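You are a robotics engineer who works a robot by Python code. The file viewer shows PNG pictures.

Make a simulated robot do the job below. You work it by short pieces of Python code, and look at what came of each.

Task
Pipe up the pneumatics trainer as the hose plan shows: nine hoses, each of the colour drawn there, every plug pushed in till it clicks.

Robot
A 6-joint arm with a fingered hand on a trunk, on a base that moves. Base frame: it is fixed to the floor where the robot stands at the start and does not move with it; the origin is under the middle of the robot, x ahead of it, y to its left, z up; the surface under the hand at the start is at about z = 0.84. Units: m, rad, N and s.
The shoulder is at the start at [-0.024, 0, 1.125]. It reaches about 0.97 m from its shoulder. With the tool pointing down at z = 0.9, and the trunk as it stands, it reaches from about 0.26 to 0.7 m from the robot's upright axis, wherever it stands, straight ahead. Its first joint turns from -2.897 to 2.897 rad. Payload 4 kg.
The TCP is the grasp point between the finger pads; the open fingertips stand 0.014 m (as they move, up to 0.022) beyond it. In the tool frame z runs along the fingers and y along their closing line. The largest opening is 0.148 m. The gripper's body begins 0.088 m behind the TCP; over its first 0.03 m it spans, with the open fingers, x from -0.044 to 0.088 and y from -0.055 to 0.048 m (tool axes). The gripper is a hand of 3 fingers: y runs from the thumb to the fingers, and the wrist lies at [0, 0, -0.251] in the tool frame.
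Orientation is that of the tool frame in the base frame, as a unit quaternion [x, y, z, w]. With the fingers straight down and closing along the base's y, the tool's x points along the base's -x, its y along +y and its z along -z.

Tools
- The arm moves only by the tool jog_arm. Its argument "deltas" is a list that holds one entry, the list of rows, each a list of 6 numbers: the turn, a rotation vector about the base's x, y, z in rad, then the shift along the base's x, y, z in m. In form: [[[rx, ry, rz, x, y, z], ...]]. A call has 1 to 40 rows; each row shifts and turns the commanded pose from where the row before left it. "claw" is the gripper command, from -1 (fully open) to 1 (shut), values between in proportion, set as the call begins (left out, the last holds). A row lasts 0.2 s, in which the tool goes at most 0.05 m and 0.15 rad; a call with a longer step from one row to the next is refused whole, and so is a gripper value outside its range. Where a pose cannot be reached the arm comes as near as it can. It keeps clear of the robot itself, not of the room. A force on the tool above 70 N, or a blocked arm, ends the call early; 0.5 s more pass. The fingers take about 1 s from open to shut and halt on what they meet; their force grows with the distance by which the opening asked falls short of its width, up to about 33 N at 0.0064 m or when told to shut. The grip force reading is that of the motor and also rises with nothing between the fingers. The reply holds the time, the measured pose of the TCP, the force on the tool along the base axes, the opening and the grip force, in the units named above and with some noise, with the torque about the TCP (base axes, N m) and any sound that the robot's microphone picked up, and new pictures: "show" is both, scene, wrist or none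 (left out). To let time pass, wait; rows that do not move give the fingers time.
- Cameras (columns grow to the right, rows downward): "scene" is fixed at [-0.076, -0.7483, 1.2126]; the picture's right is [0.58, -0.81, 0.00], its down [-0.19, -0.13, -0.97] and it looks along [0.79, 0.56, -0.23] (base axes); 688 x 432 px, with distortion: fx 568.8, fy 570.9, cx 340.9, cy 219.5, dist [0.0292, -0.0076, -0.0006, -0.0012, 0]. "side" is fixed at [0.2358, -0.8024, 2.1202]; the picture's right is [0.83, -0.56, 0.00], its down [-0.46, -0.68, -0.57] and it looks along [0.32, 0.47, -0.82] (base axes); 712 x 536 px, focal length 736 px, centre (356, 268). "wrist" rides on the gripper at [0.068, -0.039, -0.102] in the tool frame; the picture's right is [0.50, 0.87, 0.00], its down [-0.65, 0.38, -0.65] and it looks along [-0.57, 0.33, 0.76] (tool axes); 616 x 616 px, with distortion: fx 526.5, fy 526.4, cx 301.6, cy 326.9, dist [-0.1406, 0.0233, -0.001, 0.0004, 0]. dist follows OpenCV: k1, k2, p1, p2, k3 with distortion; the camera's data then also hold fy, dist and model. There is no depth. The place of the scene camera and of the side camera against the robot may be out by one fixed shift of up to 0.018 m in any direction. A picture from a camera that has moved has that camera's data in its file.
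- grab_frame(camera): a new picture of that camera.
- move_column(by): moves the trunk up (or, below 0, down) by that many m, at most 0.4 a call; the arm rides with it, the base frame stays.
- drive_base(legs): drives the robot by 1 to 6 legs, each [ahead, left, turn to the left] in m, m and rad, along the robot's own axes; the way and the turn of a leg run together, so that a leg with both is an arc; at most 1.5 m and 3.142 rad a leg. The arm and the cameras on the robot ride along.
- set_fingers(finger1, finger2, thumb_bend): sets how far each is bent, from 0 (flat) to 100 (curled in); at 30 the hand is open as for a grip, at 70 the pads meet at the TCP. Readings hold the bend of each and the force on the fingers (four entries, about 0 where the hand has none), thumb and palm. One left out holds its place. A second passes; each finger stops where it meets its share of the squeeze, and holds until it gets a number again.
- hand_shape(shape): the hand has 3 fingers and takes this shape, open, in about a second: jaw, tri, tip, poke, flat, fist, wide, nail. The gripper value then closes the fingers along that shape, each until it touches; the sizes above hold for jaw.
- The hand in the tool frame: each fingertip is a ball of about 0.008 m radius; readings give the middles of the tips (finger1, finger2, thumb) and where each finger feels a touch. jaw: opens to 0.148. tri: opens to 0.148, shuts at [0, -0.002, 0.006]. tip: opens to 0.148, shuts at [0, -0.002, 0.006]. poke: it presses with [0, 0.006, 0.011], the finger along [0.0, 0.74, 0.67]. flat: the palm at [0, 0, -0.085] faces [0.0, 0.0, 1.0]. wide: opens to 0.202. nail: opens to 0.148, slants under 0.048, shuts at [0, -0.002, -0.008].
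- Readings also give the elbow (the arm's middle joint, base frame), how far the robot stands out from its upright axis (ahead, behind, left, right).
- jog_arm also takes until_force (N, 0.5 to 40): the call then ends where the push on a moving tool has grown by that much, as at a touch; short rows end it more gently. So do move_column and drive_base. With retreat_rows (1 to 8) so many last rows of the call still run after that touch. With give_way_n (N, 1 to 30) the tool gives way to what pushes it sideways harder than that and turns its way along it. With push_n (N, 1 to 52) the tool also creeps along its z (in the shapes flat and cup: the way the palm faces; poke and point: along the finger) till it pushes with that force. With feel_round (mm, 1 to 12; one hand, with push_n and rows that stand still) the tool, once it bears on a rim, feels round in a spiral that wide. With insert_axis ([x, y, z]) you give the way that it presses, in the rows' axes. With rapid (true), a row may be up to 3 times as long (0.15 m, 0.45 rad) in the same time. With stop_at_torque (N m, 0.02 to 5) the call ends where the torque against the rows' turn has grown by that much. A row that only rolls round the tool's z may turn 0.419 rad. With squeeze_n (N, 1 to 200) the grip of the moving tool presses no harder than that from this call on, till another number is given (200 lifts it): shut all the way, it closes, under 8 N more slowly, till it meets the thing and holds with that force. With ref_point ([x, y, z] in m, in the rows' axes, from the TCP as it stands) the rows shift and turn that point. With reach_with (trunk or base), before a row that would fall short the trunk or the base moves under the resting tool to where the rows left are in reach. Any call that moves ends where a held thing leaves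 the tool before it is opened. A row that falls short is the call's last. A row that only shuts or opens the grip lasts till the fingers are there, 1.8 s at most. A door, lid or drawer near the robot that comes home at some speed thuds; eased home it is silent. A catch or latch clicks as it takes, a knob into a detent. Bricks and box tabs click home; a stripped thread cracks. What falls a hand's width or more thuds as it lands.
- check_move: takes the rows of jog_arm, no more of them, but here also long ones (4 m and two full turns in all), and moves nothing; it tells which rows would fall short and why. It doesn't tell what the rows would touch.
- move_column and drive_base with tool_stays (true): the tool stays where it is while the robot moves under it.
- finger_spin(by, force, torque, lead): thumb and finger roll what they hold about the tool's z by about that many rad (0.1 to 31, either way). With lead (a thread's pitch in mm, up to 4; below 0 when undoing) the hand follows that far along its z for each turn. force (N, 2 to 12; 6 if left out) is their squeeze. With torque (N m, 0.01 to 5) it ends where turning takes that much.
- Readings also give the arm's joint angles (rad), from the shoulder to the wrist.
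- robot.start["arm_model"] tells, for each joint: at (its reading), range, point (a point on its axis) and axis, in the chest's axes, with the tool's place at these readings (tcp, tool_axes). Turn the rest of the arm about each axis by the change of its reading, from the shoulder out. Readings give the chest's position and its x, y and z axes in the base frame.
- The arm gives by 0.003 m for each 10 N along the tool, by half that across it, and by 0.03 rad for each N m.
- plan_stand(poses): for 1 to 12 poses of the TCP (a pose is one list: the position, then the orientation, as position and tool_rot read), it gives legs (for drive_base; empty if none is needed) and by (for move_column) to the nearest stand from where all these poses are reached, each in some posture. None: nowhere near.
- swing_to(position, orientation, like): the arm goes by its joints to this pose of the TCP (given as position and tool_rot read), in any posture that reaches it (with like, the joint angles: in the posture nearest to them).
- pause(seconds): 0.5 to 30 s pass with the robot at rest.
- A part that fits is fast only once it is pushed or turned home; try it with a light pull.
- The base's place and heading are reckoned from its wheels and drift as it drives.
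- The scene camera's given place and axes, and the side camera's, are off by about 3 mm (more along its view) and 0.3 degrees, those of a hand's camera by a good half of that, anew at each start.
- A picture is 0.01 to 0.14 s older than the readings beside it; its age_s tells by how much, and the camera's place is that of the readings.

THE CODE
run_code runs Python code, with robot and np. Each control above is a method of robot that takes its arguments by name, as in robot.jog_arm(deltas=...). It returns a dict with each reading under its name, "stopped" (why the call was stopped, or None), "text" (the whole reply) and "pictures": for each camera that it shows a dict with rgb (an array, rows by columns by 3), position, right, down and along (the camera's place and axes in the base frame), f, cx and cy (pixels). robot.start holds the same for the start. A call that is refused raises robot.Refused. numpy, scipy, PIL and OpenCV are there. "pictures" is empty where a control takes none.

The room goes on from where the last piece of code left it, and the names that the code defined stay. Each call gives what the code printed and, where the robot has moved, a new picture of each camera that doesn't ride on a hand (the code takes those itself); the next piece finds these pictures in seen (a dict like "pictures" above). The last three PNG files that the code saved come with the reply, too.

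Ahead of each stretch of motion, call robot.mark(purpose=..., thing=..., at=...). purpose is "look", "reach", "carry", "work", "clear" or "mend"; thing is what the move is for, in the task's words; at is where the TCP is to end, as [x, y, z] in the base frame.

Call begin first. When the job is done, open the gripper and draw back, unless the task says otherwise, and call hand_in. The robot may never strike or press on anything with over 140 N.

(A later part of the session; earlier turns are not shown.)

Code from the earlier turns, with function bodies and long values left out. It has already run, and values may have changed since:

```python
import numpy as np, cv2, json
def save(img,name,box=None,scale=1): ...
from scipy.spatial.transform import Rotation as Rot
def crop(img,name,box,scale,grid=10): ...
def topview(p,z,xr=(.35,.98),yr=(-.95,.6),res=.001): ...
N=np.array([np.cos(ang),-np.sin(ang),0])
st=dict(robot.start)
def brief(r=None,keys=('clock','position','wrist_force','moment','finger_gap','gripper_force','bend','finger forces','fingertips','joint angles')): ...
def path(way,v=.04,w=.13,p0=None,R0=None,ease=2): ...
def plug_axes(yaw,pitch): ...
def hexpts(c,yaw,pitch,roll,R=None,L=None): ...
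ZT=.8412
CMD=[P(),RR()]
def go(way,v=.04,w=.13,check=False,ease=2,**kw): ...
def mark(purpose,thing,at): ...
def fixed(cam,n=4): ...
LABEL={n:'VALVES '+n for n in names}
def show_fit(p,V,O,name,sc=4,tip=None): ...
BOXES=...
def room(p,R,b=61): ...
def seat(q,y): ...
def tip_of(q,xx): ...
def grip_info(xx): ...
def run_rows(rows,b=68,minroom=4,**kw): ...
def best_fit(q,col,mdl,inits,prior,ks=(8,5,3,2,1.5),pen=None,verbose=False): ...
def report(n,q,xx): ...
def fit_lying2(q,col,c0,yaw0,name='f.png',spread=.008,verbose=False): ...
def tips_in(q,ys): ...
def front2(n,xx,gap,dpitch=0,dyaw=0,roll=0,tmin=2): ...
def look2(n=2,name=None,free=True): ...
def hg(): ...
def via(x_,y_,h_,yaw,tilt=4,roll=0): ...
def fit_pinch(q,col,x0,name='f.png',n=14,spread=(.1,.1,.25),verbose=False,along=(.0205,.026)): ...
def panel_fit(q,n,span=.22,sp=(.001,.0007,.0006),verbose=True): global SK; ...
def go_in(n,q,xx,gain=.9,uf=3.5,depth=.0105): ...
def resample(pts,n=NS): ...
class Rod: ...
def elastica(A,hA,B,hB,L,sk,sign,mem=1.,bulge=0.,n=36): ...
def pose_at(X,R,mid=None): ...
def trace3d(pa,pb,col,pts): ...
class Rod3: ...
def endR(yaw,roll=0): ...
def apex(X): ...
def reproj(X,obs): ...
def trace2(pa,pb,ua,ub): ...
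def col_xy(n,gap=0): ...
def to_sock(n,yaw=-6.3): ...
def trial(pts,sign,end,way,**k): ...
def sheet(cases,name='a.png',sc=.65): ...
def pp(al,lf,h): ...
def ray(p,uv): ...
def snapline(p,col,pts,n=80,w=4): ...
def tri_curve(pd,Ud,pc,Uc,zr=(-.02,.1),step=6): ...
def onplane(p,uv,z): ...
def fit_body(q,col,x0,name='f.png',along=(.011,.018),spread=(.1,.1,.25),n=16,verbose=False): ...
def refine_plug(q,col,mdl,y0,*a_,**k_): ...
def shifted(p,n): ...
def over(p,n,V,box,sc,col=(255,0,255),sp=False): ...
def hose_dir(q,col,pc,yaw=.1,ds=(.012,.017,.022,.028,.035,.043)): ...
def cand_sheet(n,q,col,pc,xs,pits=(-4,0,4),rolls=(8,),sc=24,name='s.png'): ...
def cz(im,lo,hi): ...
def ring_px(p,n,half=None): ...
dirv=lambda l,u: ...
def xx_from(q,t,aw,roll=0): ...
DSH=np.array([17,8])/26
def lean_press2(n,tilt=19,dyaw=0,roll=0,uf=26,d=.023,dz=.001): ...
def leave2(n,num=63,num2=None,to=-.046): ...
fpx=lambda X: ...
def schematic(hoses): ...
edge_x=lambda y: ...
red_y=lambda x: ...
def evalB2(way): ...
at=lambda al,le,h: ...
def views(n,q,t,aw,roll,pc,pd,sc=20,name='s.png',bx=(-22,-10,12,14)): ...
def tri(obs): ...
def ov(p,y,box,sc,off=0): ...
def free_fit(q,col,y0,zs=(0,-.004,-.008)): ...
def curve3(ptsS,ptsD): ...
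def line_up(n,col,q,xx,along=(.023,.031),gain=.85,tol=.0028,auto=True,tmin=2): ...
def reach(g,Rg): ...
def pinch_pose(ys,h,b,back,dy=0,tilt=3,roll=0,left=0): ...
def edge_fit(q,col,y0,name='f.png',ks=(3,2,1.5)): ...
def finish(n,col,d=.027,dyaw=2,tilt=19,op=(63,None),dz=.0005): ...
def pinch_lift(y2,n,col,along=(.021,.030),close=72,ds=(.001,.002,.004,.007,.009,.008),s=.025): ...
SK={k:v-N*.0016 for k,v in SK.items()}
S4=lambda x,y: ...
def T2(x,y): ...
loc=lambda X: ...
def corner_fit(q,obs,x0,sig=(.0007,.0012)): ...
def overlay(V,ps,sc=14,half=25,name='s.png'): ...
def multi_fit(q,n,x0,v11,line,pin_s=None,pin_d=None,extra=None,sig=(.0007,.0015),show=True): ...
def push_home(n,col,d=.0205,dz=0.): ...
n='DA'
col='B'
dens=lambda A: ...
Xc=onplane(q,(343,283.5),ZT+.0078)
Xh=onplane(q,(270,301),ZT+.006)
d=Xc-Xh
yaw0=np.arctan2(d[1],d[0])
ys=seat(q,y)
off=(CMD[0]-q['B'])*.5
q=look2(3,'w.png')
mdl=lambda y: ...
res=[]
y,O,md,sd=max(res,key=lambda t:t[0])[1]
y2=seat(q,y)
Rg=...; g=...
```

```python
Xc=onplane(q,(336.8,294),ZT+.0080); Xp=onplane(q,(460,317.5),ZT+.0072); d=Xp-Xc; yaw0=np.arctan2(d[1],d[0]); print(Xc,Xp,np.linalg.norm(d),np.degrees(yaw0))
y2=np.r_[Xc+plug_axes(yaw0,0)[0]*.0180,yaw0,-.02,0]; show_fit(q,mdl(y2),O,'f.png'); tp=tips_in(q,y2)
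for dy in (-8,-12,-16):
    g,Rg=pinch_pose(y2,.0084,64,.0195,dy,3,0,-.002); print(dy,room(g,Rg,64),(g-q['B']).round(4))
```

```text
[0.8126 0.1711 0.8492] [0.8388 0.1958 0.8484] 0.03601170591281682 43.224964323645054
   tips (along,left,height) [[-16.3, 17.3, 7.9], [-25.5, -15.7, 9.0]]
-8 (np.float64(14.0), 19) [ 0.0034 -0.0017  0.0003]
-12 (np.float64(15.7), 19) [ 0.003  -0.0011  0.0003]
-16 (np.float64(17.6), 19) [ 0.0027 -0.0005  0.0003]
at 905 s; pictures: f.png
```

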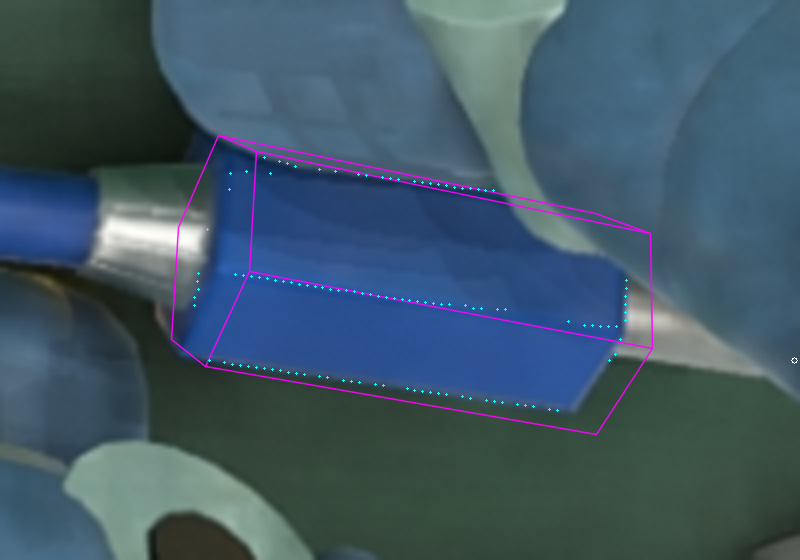

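```python
y2=np.r_[Xc+plug_axes(np.radians(45.5),0)[0]*.0168,np.radians(45.5),-.02,0]
g,Rg=pinch_pose(y2,.0083,64,.0192,-10,3,0,-.0025); off=(CMD[0]-q['B'])*.5; print(g+off-CMD[0])
mark('reach','blue hose plug',g); go([(g+off,Rg)],v=.004,w=.08,ease=0)
q,xx=pinch_lift(y2,n,col,(.021,.030),ds=(.001,.002,.004,.006,.006)); grip_info(xx); print(st['fingertips'],st['finger forces'])
```

```text
[ 0.0035 -0.0027 -0.    ]
[[0.0097, 0.0034, 0.0062], [-0.0101, 0.0013, 0.0056], [0.0005, 0.0282, -0.04]] 10.0 [0.1, 0.1, 0.0, 0.0, 0.0, 0.0] [0.3, -0.3, -0.4]
stopped: None | clock: 908.4 | position: [0.8038, 0.162, 0.8726] | wrist_force: [1.0, 0.1, 0.2] | bend: [70.0, 69.0, 100.0] | finger forces: [0.2, 0.0, 0.0, 0.1, 0.0, 0.0] | fingertips: [[0.0097, 0.0034, 0.0062], [-0.0101, 0.0013, 0.0056], [-0.0001, 0.0279, -0.0388]]
  >> ["joints allow a turn about the tool's z of: [3.316, -2.443]"]
half gap 10.0
   pinch fit: along,left,up [22.   0.2 -0.1] yaw,pitch,roll [-0.2  5.1  9.3] fit 0.06 63 cost 925 sd [0.5 0.4 0.7 0.4 0.5 0.7]
   grip along,below 22.0 0.2
[[0.0097, 0.0034, 0.0062], [-0.0101, 0.0013, 0.0056], [-0.0001, 0.0279, -0.0388]] [0.2, 0.0, 0.0, 0.1, 0.0, 0.0]
at 908 s; pictures: scene, side, w.png, f.png
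```

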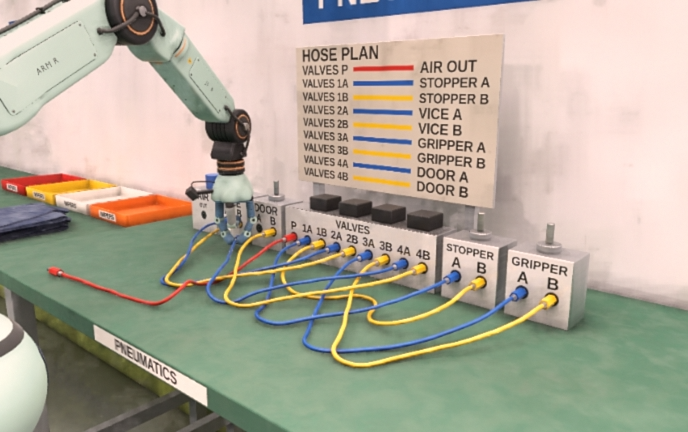

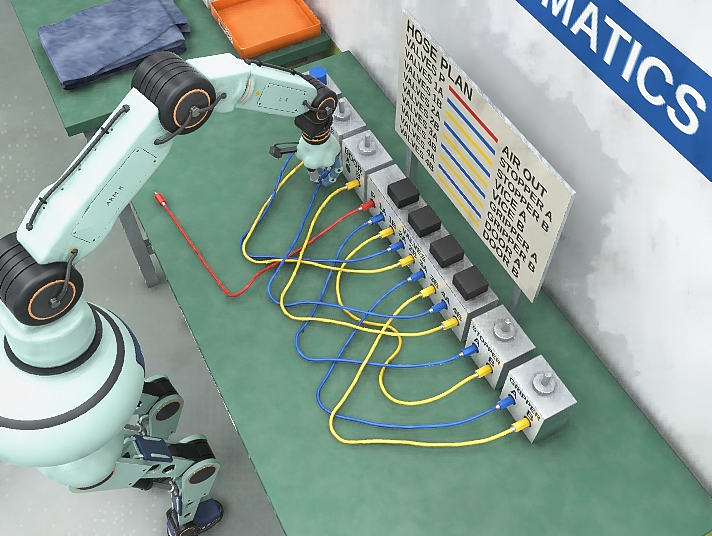

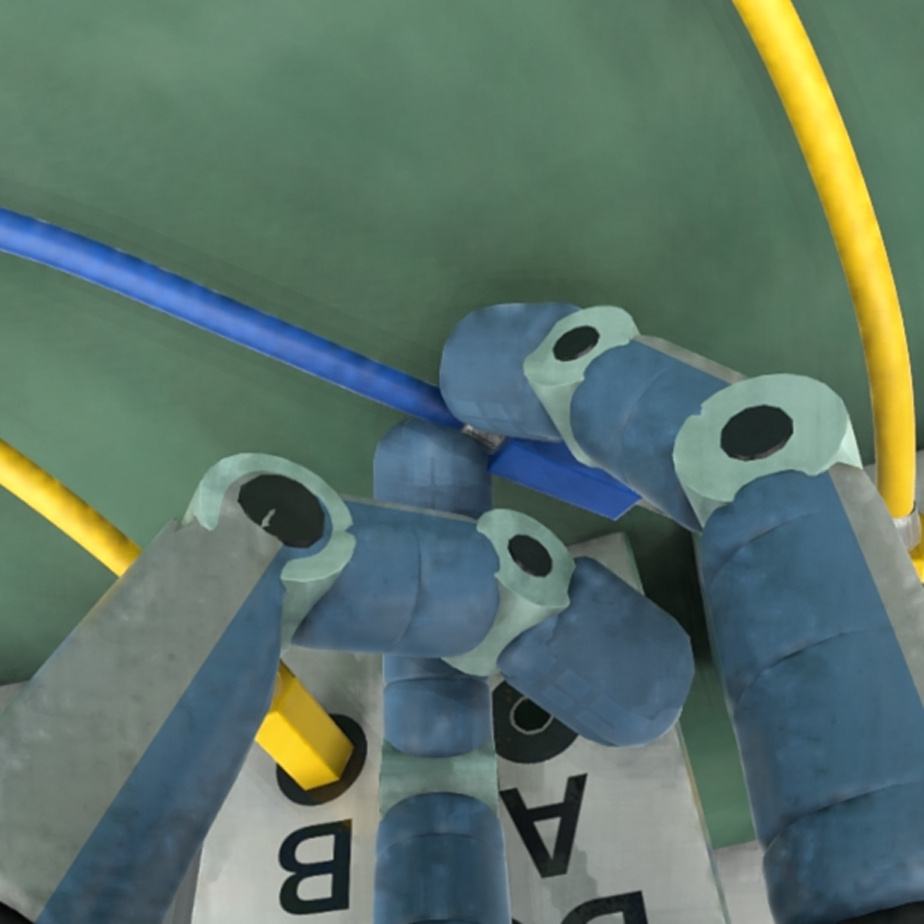

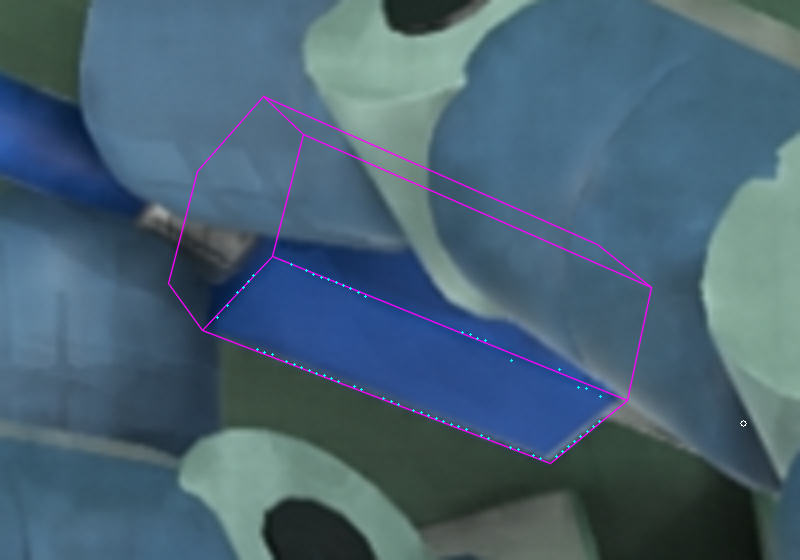

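```python
panel_fit(q,n)
p1,R1=front2(n,xx,.008,tmin=3,dyaw=-4); print(np.degrees(np.arcsin(R1[:,2]@N)))
way=[via(.806,.160,.041,8,5),(p1,R1)]
mark('carry','plug to '+LABEL[n],p1)
r=run_rows(path(way,.008,.085,p0=CMD[0],R0=CMD[1]),b=69)
q=look2(3,'w.png'); panel_fit(q,n); x1=fit_pinch(q,col,xx,along=(.021,.026),n=8); report(n,q,x1); print(st['fingertips'])
pc=fixed('scene',6); pd=fixed('side',6); t,aw=tip_of(q,x1); V=views(n,q,t,aw,x1[5],pc,pd,sc=18,bx=(-28,-12,10,14))
```

```text
ring arcs {'DA': 28, 'DB': 44} shift [-3.6  0.9  0.6]
5.056706632528406
12 rows, least room 23.2 every row is in reach
stopped: None | clock: 911.2 | wrist_force: [-0.1, -0.3, -1.1] | bend: [71.0, 68.0, 100.0] | finger forces: [0.5, 0.1, 0.0, 0.0, 0.1, 0.0] | fingertips: [[0.0033, 0.003, 0.004], [-0.0118, 0.0025, 0.0065], [-0.0001, 0.0279, -0.0388]] | joint angles: [-0.187, 0.764, 0.0, 1.363, -0.079, 0.806, 0.428]
  >> ['touch: [[0.0035, 0.0102, 0.005], -, -]', "joints allow a turn about the tool's z of: [2.443, -3.316]"]
   ring arcs {'1B': 4} shift [-2.8  0.2 -0.2]
   pinch fit: along,left,up [22.6  0.6 -0.9] yaw,pitch,roll [-1.3  3.9 -6.1] fit 0.05 45 cost 785 sd [0.6 0.6 0.8 0.6 0.8 4.2]
tip rel DA [-8.5 -0.6  0.1] meets face at [-1.   0.2] dir left,up deg [-2.8  1. ] room 33.2
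   grip along,below 22.6 1.1
[[0.0033, 0.003, 0.004], [-0.0118, 0.0025, 0.0065], [-0.0001, 0.0279, -0.0388]]
   px per mm: Z [-0.3 -7.6] L [-5.1 -1.2] N [ 6.  -1.4] tip ball at (np.int64(460), np.int64(259))
   px per mm: Z [-0.1 -5.5] L [-3.7 -5.2] N [ 7.1 -2.8] tip ball at (np.int64(438), np.int64(261))
at 911 s; pictures: scene, side, w.png, s.png, f.png
```

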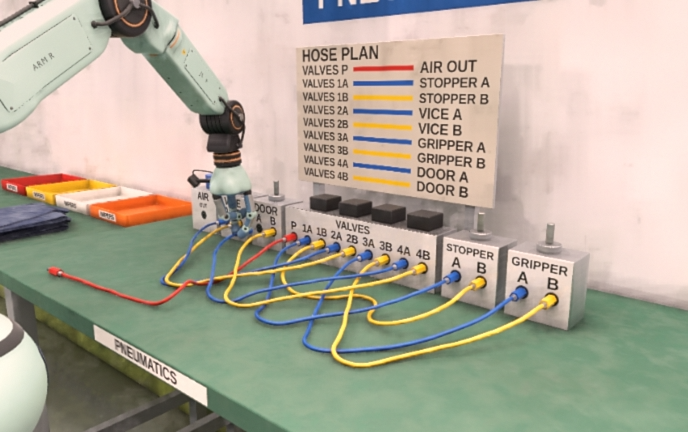

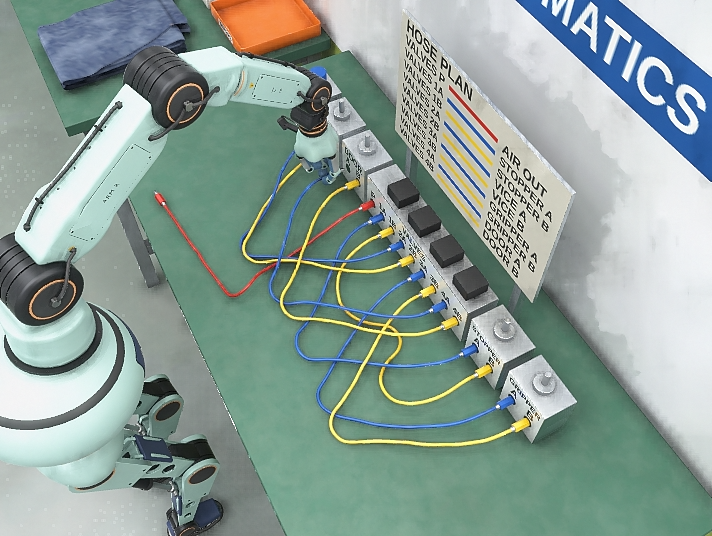

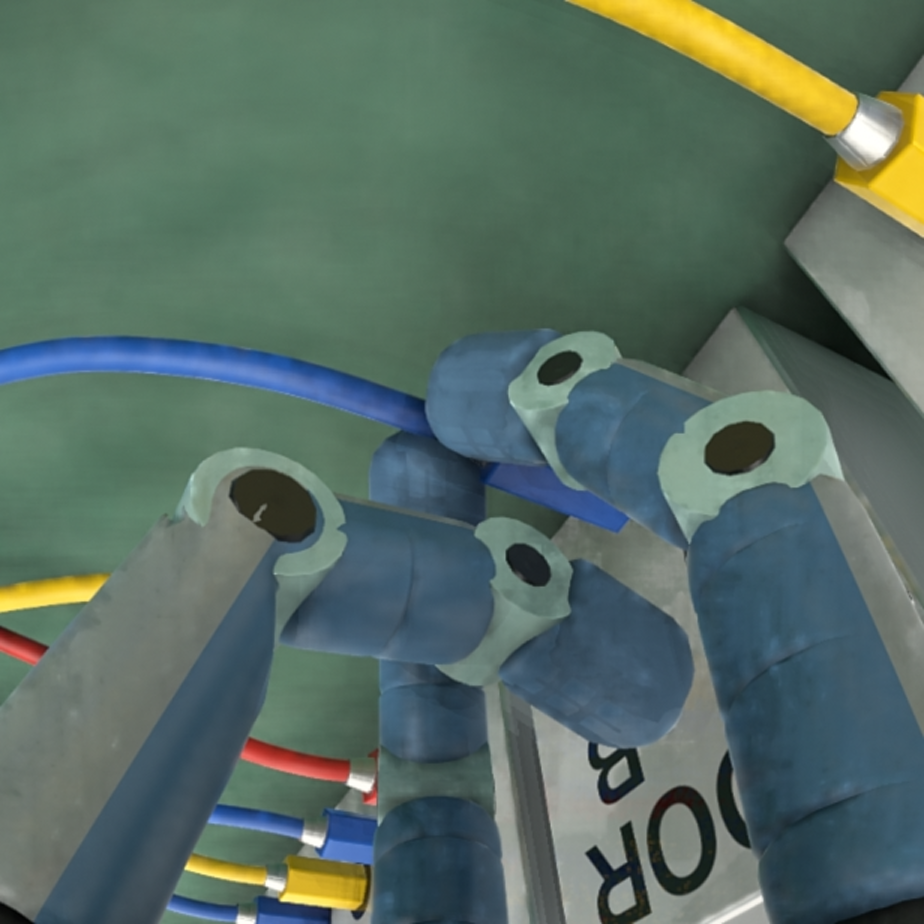

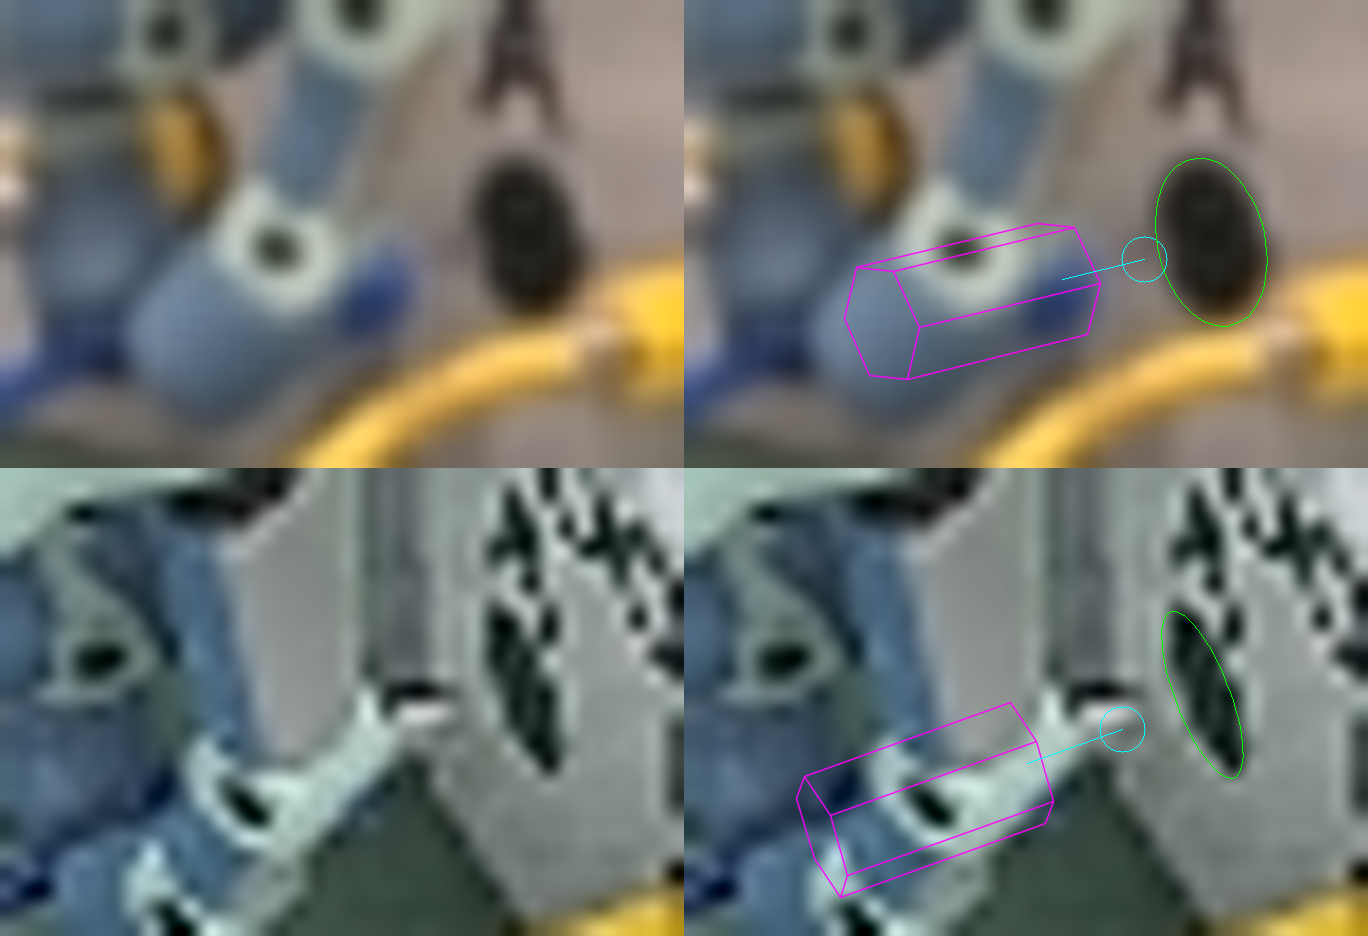

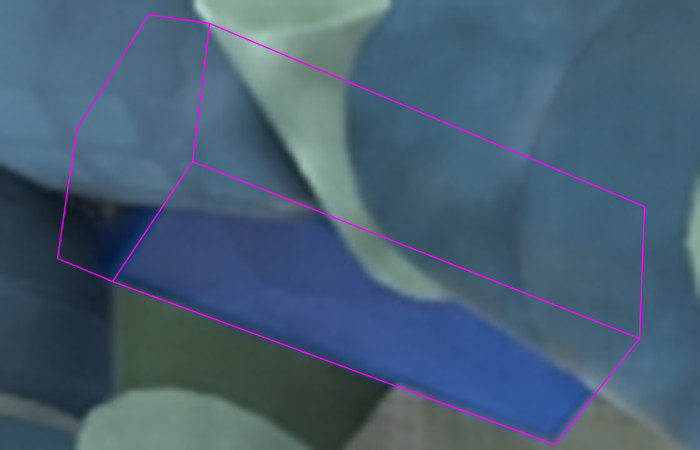

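```python
xx=x1; dep=go_in(n,q,xx,gain=0)
q=look2(2,'w.png',free=False); panel_fit(q,n); x2=fit_pinch(q,col,xx,along=(.021,.026),n=5,spread=(.05,.05,.1))
if x2 is not None: report(n,q,x2)
```

```text
stopped: stopped in row 9: the force on the tool changed by as much as was asked; the commanded pose now lies on the row's line, as far along as the tool got | clock: 913.7 | wrist_force: [-4.8, -0.7, -0.4] | bend: [71.0, 69.0, 100.0] | finger forces: [1.2, 1.8, 0.1, 0.1, 0.1, 0.0] | fingertips: [[0.0057, 0.0032, 0.0045], [-0.0104, 0.0032, 0.0056], [-0.0001, 0.0279, -0.0388]]
  >> ['touch: [[0.0047, 0.01, 0.0048], [-0.0075, 0.0108, 0.0064], -]', "joints allow a turn about the tool's z of: [2.443, -3.316]", "stopped in row 9: the force on the tool changed by as much as was asked; the commanded pose now lies on the row's line, as far along as the tool got"]
   tips rel [-46.7   1.9   1.2] thumb [-25.6   2.6  47. ] F(N,L,Z) [-4.7 -1.2 -0.4]
   depth by travel 7.1
   ring arcs {'VB': 14, 'DA': 25, '1A': 9, '1B': 3} shift [-2.5 -0.1  0. ]
   pinch fit: along,left,up [20.3  0.1  0.5] yaw,pitch,roll [1.5 4.4 4.3] fit 0.07 13 cost 817 sd [0.5 0.7 1.1 1.2 0.9 3.8]
tip rel DA [ 3.3 -1.8  1.6] meets face at [-1.5  1.5] dir left,up deg [-5.7  0.3] room 19.0
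   grip along,below 20.3 0.6
at 914 s; pictures: scene, side, w.png, f.png
```

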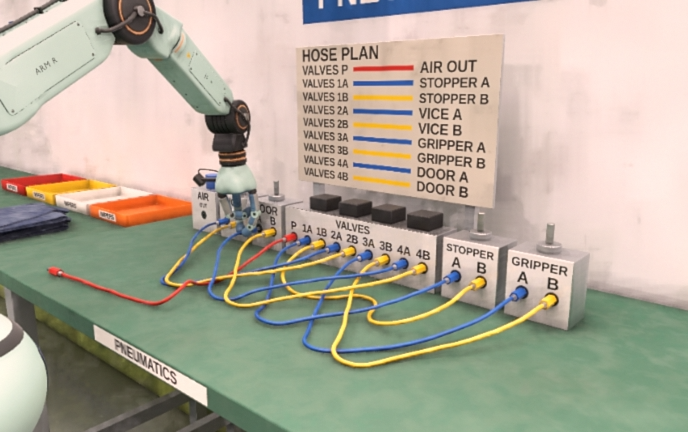

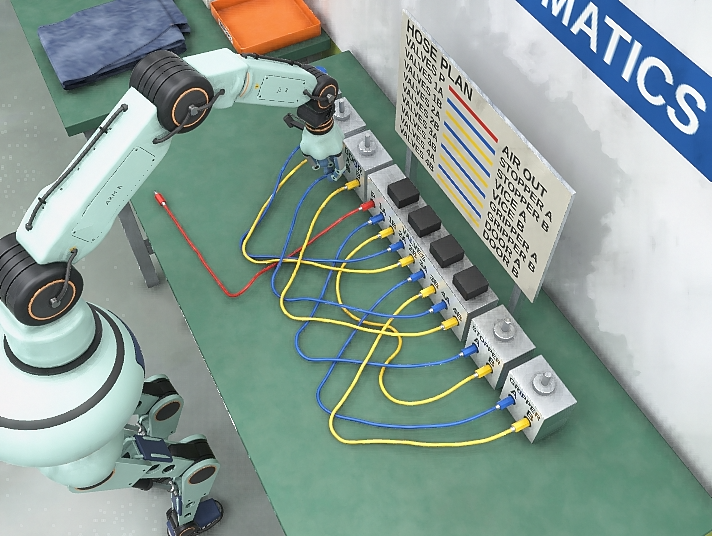

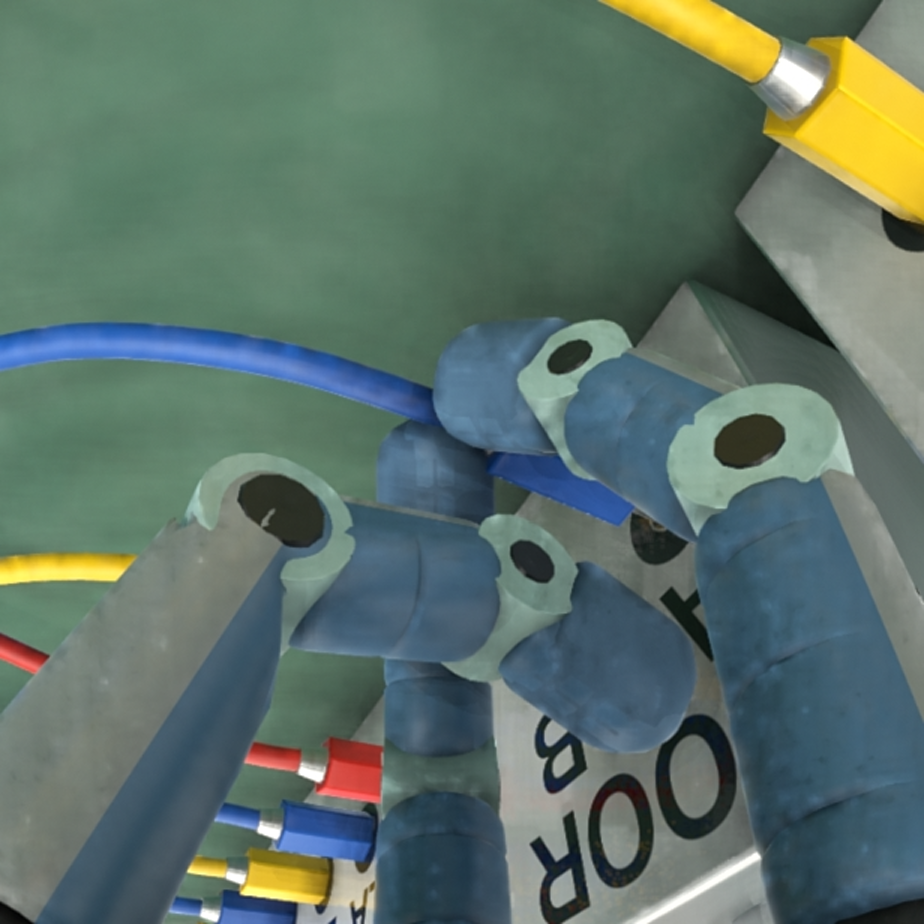

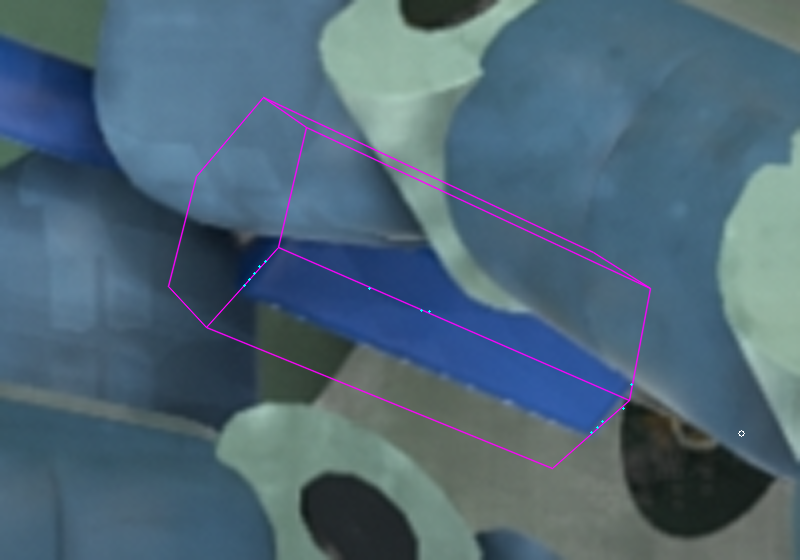

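```python
ok,q=finish(n,col,d=.026,dyaw=0,tilt=21,dz=.0007)
```

```text
room at end (np.float64(16.1), 24)
stopped: stopped in row 6: the held thing left the tool; the commanded pose is now the measured one | clock: 915.3 | wrist_force: [-2.5, -2.5, -0.8] | bend: [69.0, 71.0, 100.0] | finger forces: [0.0, 2.2, 0.2, 0.0, 0.0, 0.0] | fingertips: [[0.0114, 0.0023, 0.0055], [-0.0068, 0.0017, 0.005], [-0.0001, 0.0281, -0.0378]]
  >> ['touch: [-, [-0.0055, 0.0094, 0.0076], -]', "joints allow a turn about the tool's z of: [2.443, -3.491]", 'stopped in row 6: the held thing left the tool; the commanded pose is now the measured one']
   tips rel [-45.5   4.4  -0.5] thumb [-34.5   2.1  48.6] F(N,L,Z) [-2.2 -2.8 -0.8]
snap False
at 915 s; pictures: scene, side, w.png
```

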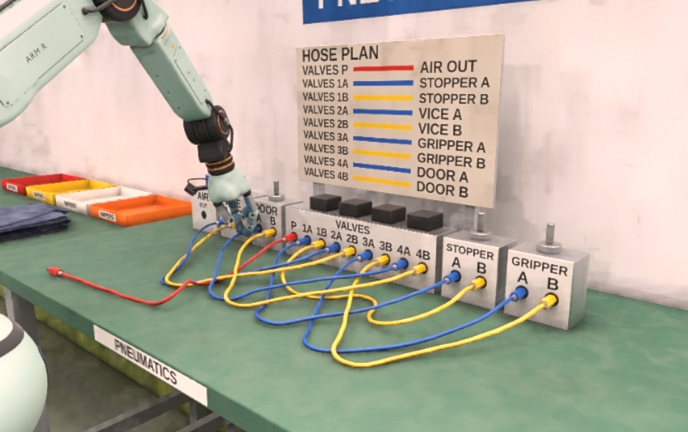

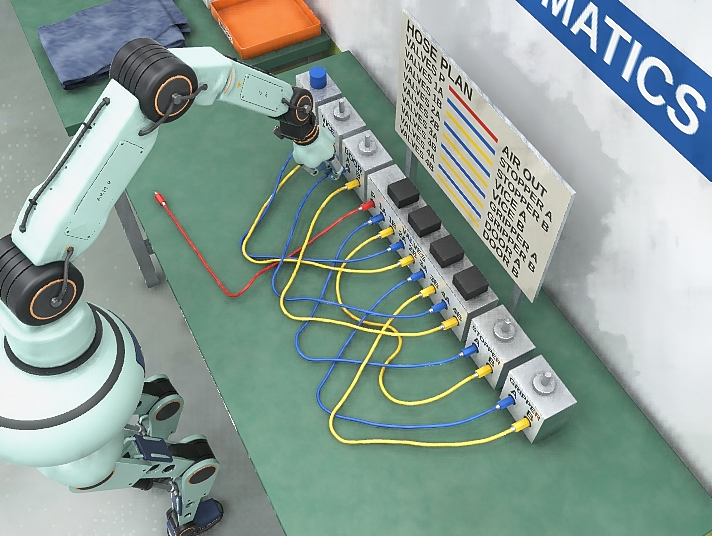

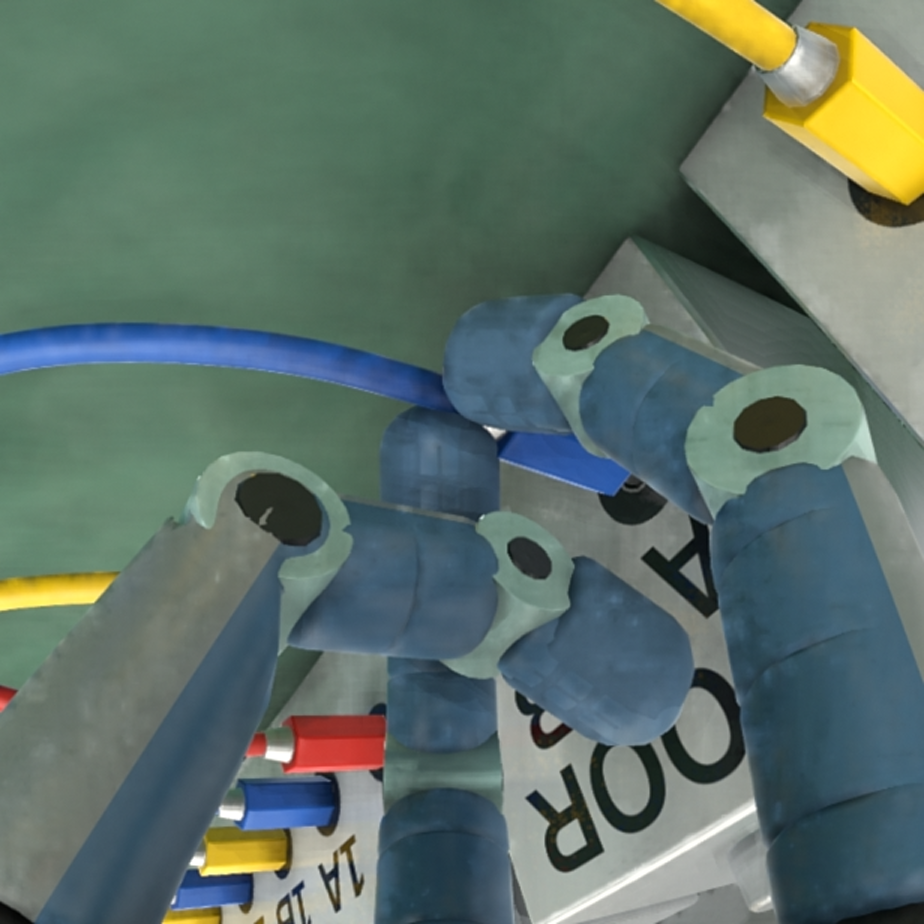

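```python
sn,q=push_home(n,col,.0255,dz=0.)
```

```text
(np.float64(14.5), 24)
stopped: None | clock: 918.0 | wrist_force: [-25.6, 3.5, 4.2] | bend: [73.0, 74.0, 100.0] | finger forces: [7.3, 14.3, 0.0, 0.0, 0.1, 0.0] | fingertips: [[0.008, -0.0053, 0.0007], [-0.007, -0.0042, -0.001], [-0.0003, 0.0285, -0.0398]]
  >> ['touch: [[0.0056, 0.0006, 0.0027], [-0.0059, 0.0022, 0.0026], -]', "joints allow a turn about the tool's z of: [2.443, -3.491]", 'heard: snap']
   tips rel [-36.5  -0.1   3.9] thumb [-17.1  -0.8  51.9] F(N,L,Z) [-25.8   0.7   4.2]
snap True
   tips rel [-39.3  -0.4   2.6] thumb [-37.2  -0.7  52.5] F(N,L,Z) [-0.3  0.2 -0.5]
[[0.0183, 0.0113, 0.0067], [-0.0179, 0.0097, 0.0068], [-0.0003, 0.0285, -0.0398]]
DA ring pts 36 shift [0.7 0.2] DEPTH 14.34 [-0.4  0.6 -8.4] [ 0.16 -0.13] fit 0.12 67
at 922 s; pictures: scene, side, w.png, f.png
```

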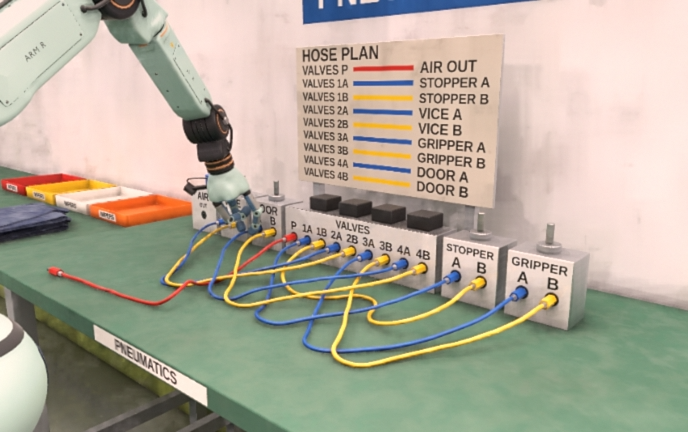

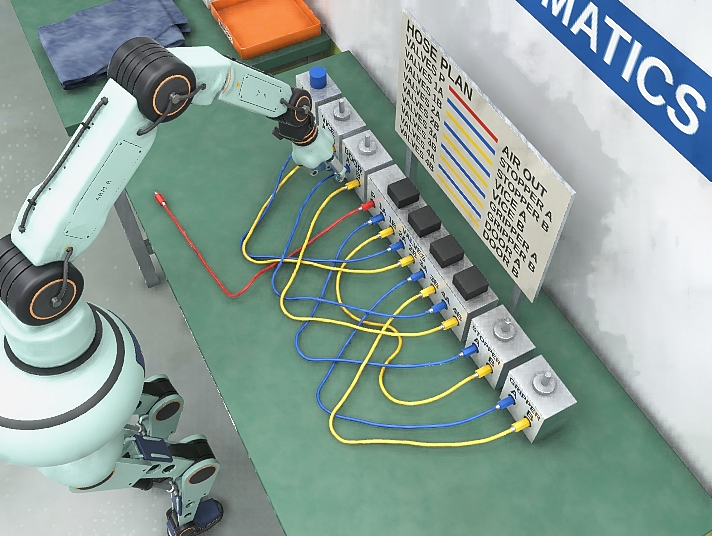

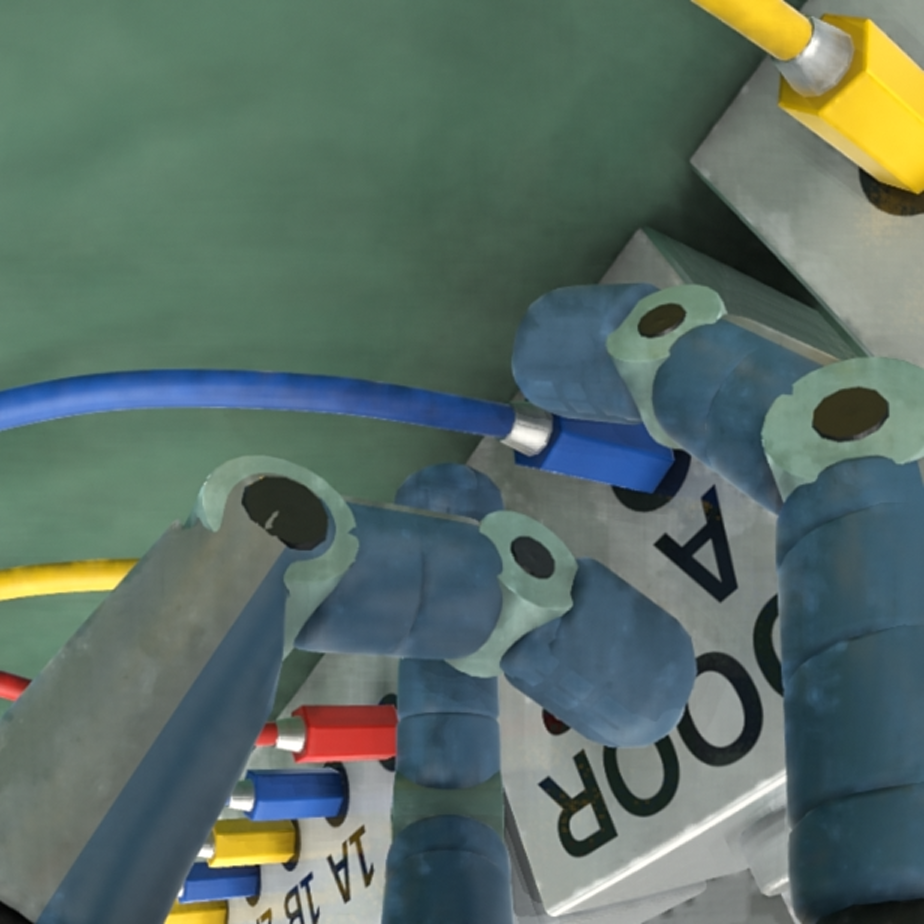

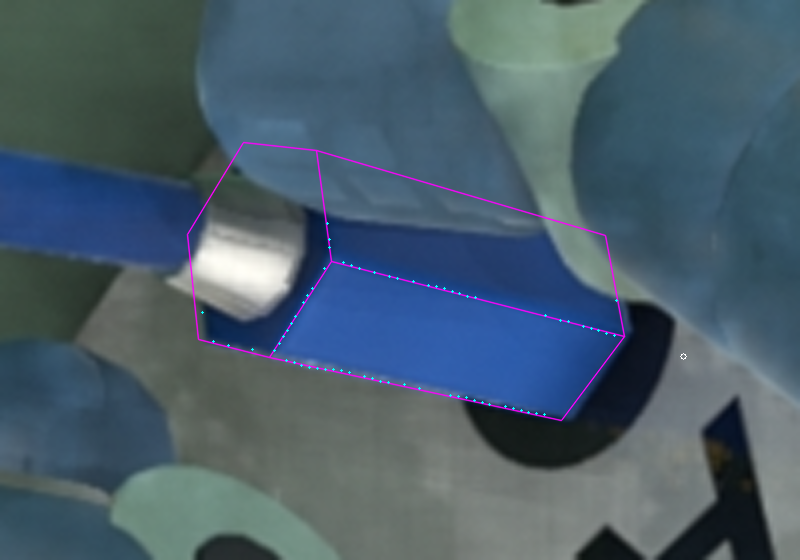

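```python
pc=fixed('scene'); pd=fixed('side')
save(topview(pd,.846,xr=(.42,.92),yr=(-.25,.45),res=.0006),'s.png')
save(crop(pd['rgb'],None,(215,215,345,310),9,10),'d.png')
save(crop(pc['rgb'],None,(130,245,280,320),8,10),'f.png'); print(SK['AIR'],SK['P'],BOXES)
```

```text
[0.8949 0.3643 0.885 ] [0.8583 0.0343 0.885 ] [(0, 0.07, -0.364, 0.028, 0.952), (0.012, 0.058, -0.33, 0, 0.972), (0.097, 0.105, -0.42, 0.09, 1.29), (0, 0.07, 0.28, 0.384, 0.952), (0, 0.07, 0.16, 0.264, 0.952), (0, 0.07, 0.04, 0.144, 0.952), (0, 0.07, -0.48, -0.376, 0.952), (0, 0.07, -0.6000000000000001, -0.49600000000000005, 0.952), (0.017, 0.053, 0.314, 0.35000000000000003, 1.0), (0.017, 0.053, 0.194, 0.22999999999999998, 1.0), (0.017, 0.053, 0.074, 0.11, 1.0), (0.017, 0.053, -0.446, -0.41, 1.0), (0.017, 0.053, -0.5660000000000001, -0.53, 1.0)]
at 922 s; pictures: s.png, d.png, f.png
```

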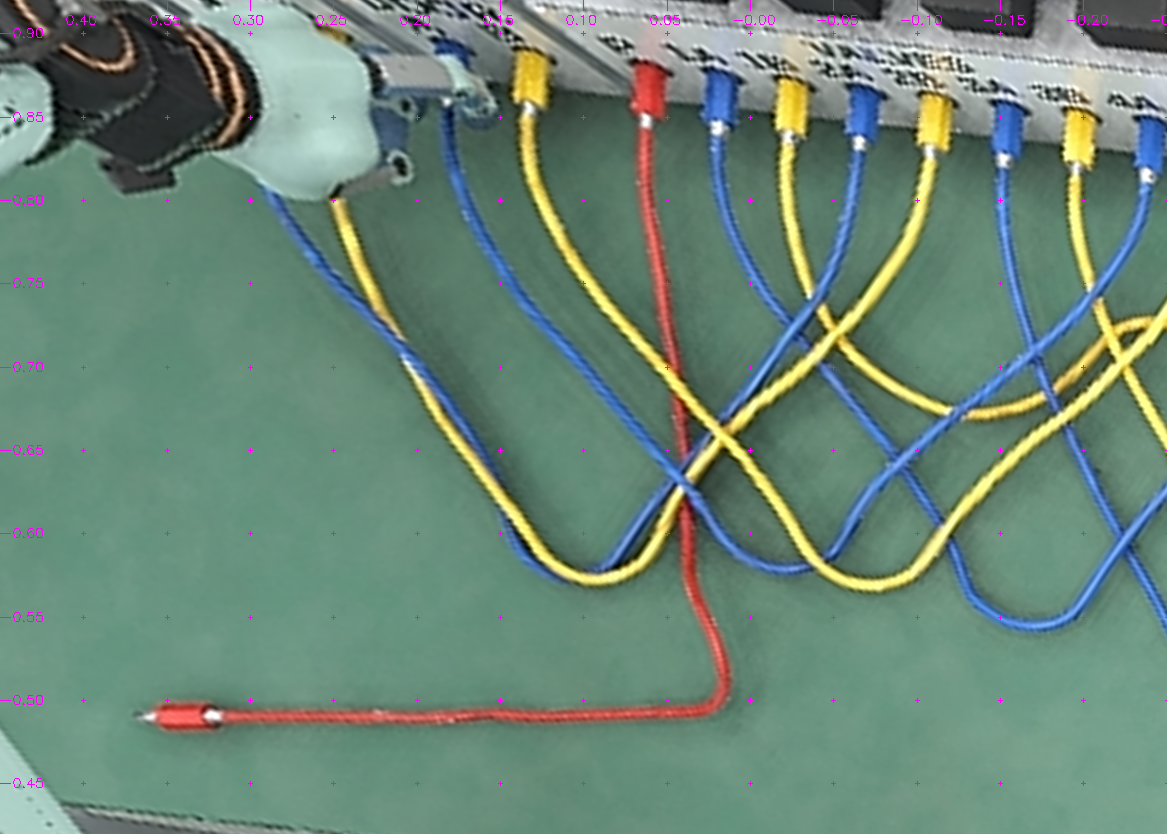

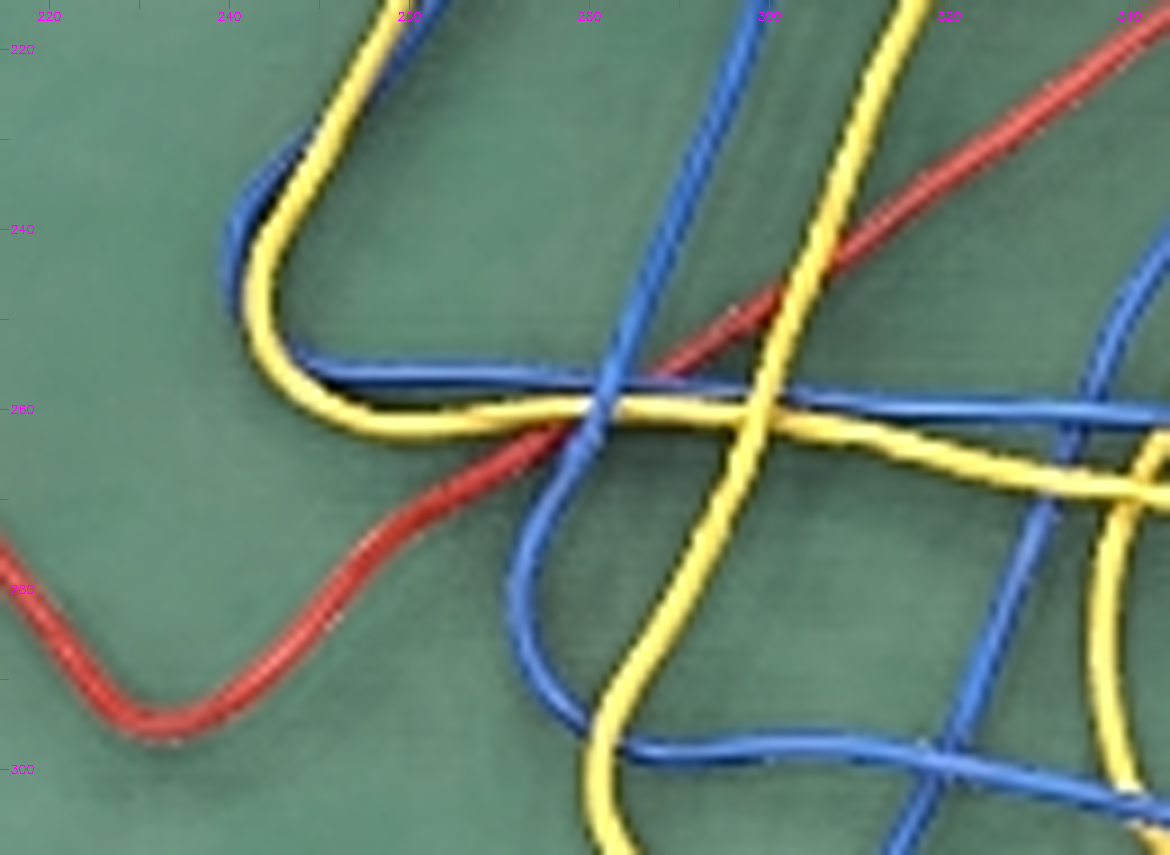

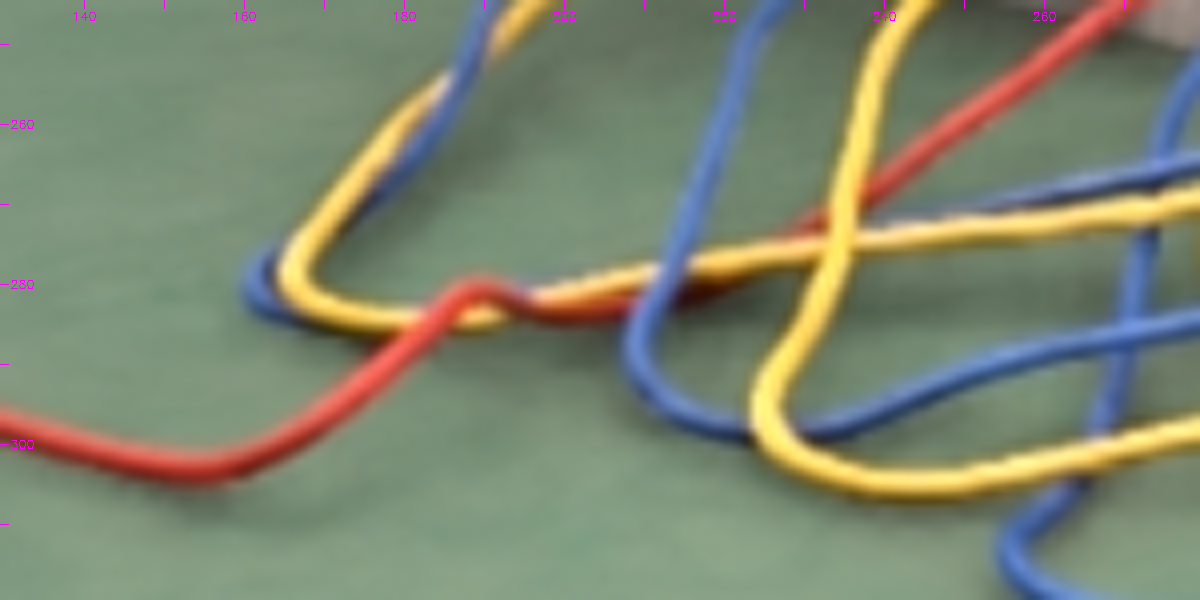

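```python
n='AIR'; CUR=n; col='R'
Xc,res=tri([(pc,(60.5,273.2)),(pd,np.array((163.3,203.6))-DSH)]); print(Xc,res)
save(np.hstack([crop(pc['rgb'],None,(35,255,85,290),14,5)[:490],crop(pd['rgb'],None,(140,183,190,218),14,5)[:490]]),'s.png')
xx0=np.r_[0,.026,.006,0,.07,0]
def reach2(g,Rg):
    rv=Rot.from_matrix(Rg@CMD[1].T).as_rotvec(); return robot.check_move(deltas=[[[0,0,0,-.08,0,.08],[*rv,*(g-CMD[0]-[-.03,0,.0])],[0,0,0,0,0,-.08],[0,0,0,.05,0,0]]])['text'].split('\n')[0][:200]
for nm,(g,Rg) in dict(front=front2(n,xx0,.004,tmin=3,dyaw=-4),inn=front2(n,xx0,-.010,tmin=3,dyaw=-4),press=via(*(SK[n]-N*.018)[:2],.044,-6,20),over=via(.76,.455,.11,48,4),mid=via(.80,.405,.065,12,4)).items():
    print(nm,g.round(3),reach2(g,Rg))
print(st['joint angles'],st.get('chest'))
```

```text
[0.4899 0.3194 0.8486] [array([-0.5, -0.1]), array([0.4, 0.1])]
front [0.835 0.375 0.889] every row is in reach
inn [0.849 0.373 0.889] every row is in reach
press [0.865 0.367 0.888] every row is in reach
over [0.753 0.447 0.957] every row is in reach
mid [0.789 0.403 0.912] every row is in reach
[-0.202, 0.684, 0.0, 1.576, -0.298, 0.463, 0.574] None
at 922 s; pictures: scene, side, s.png
```

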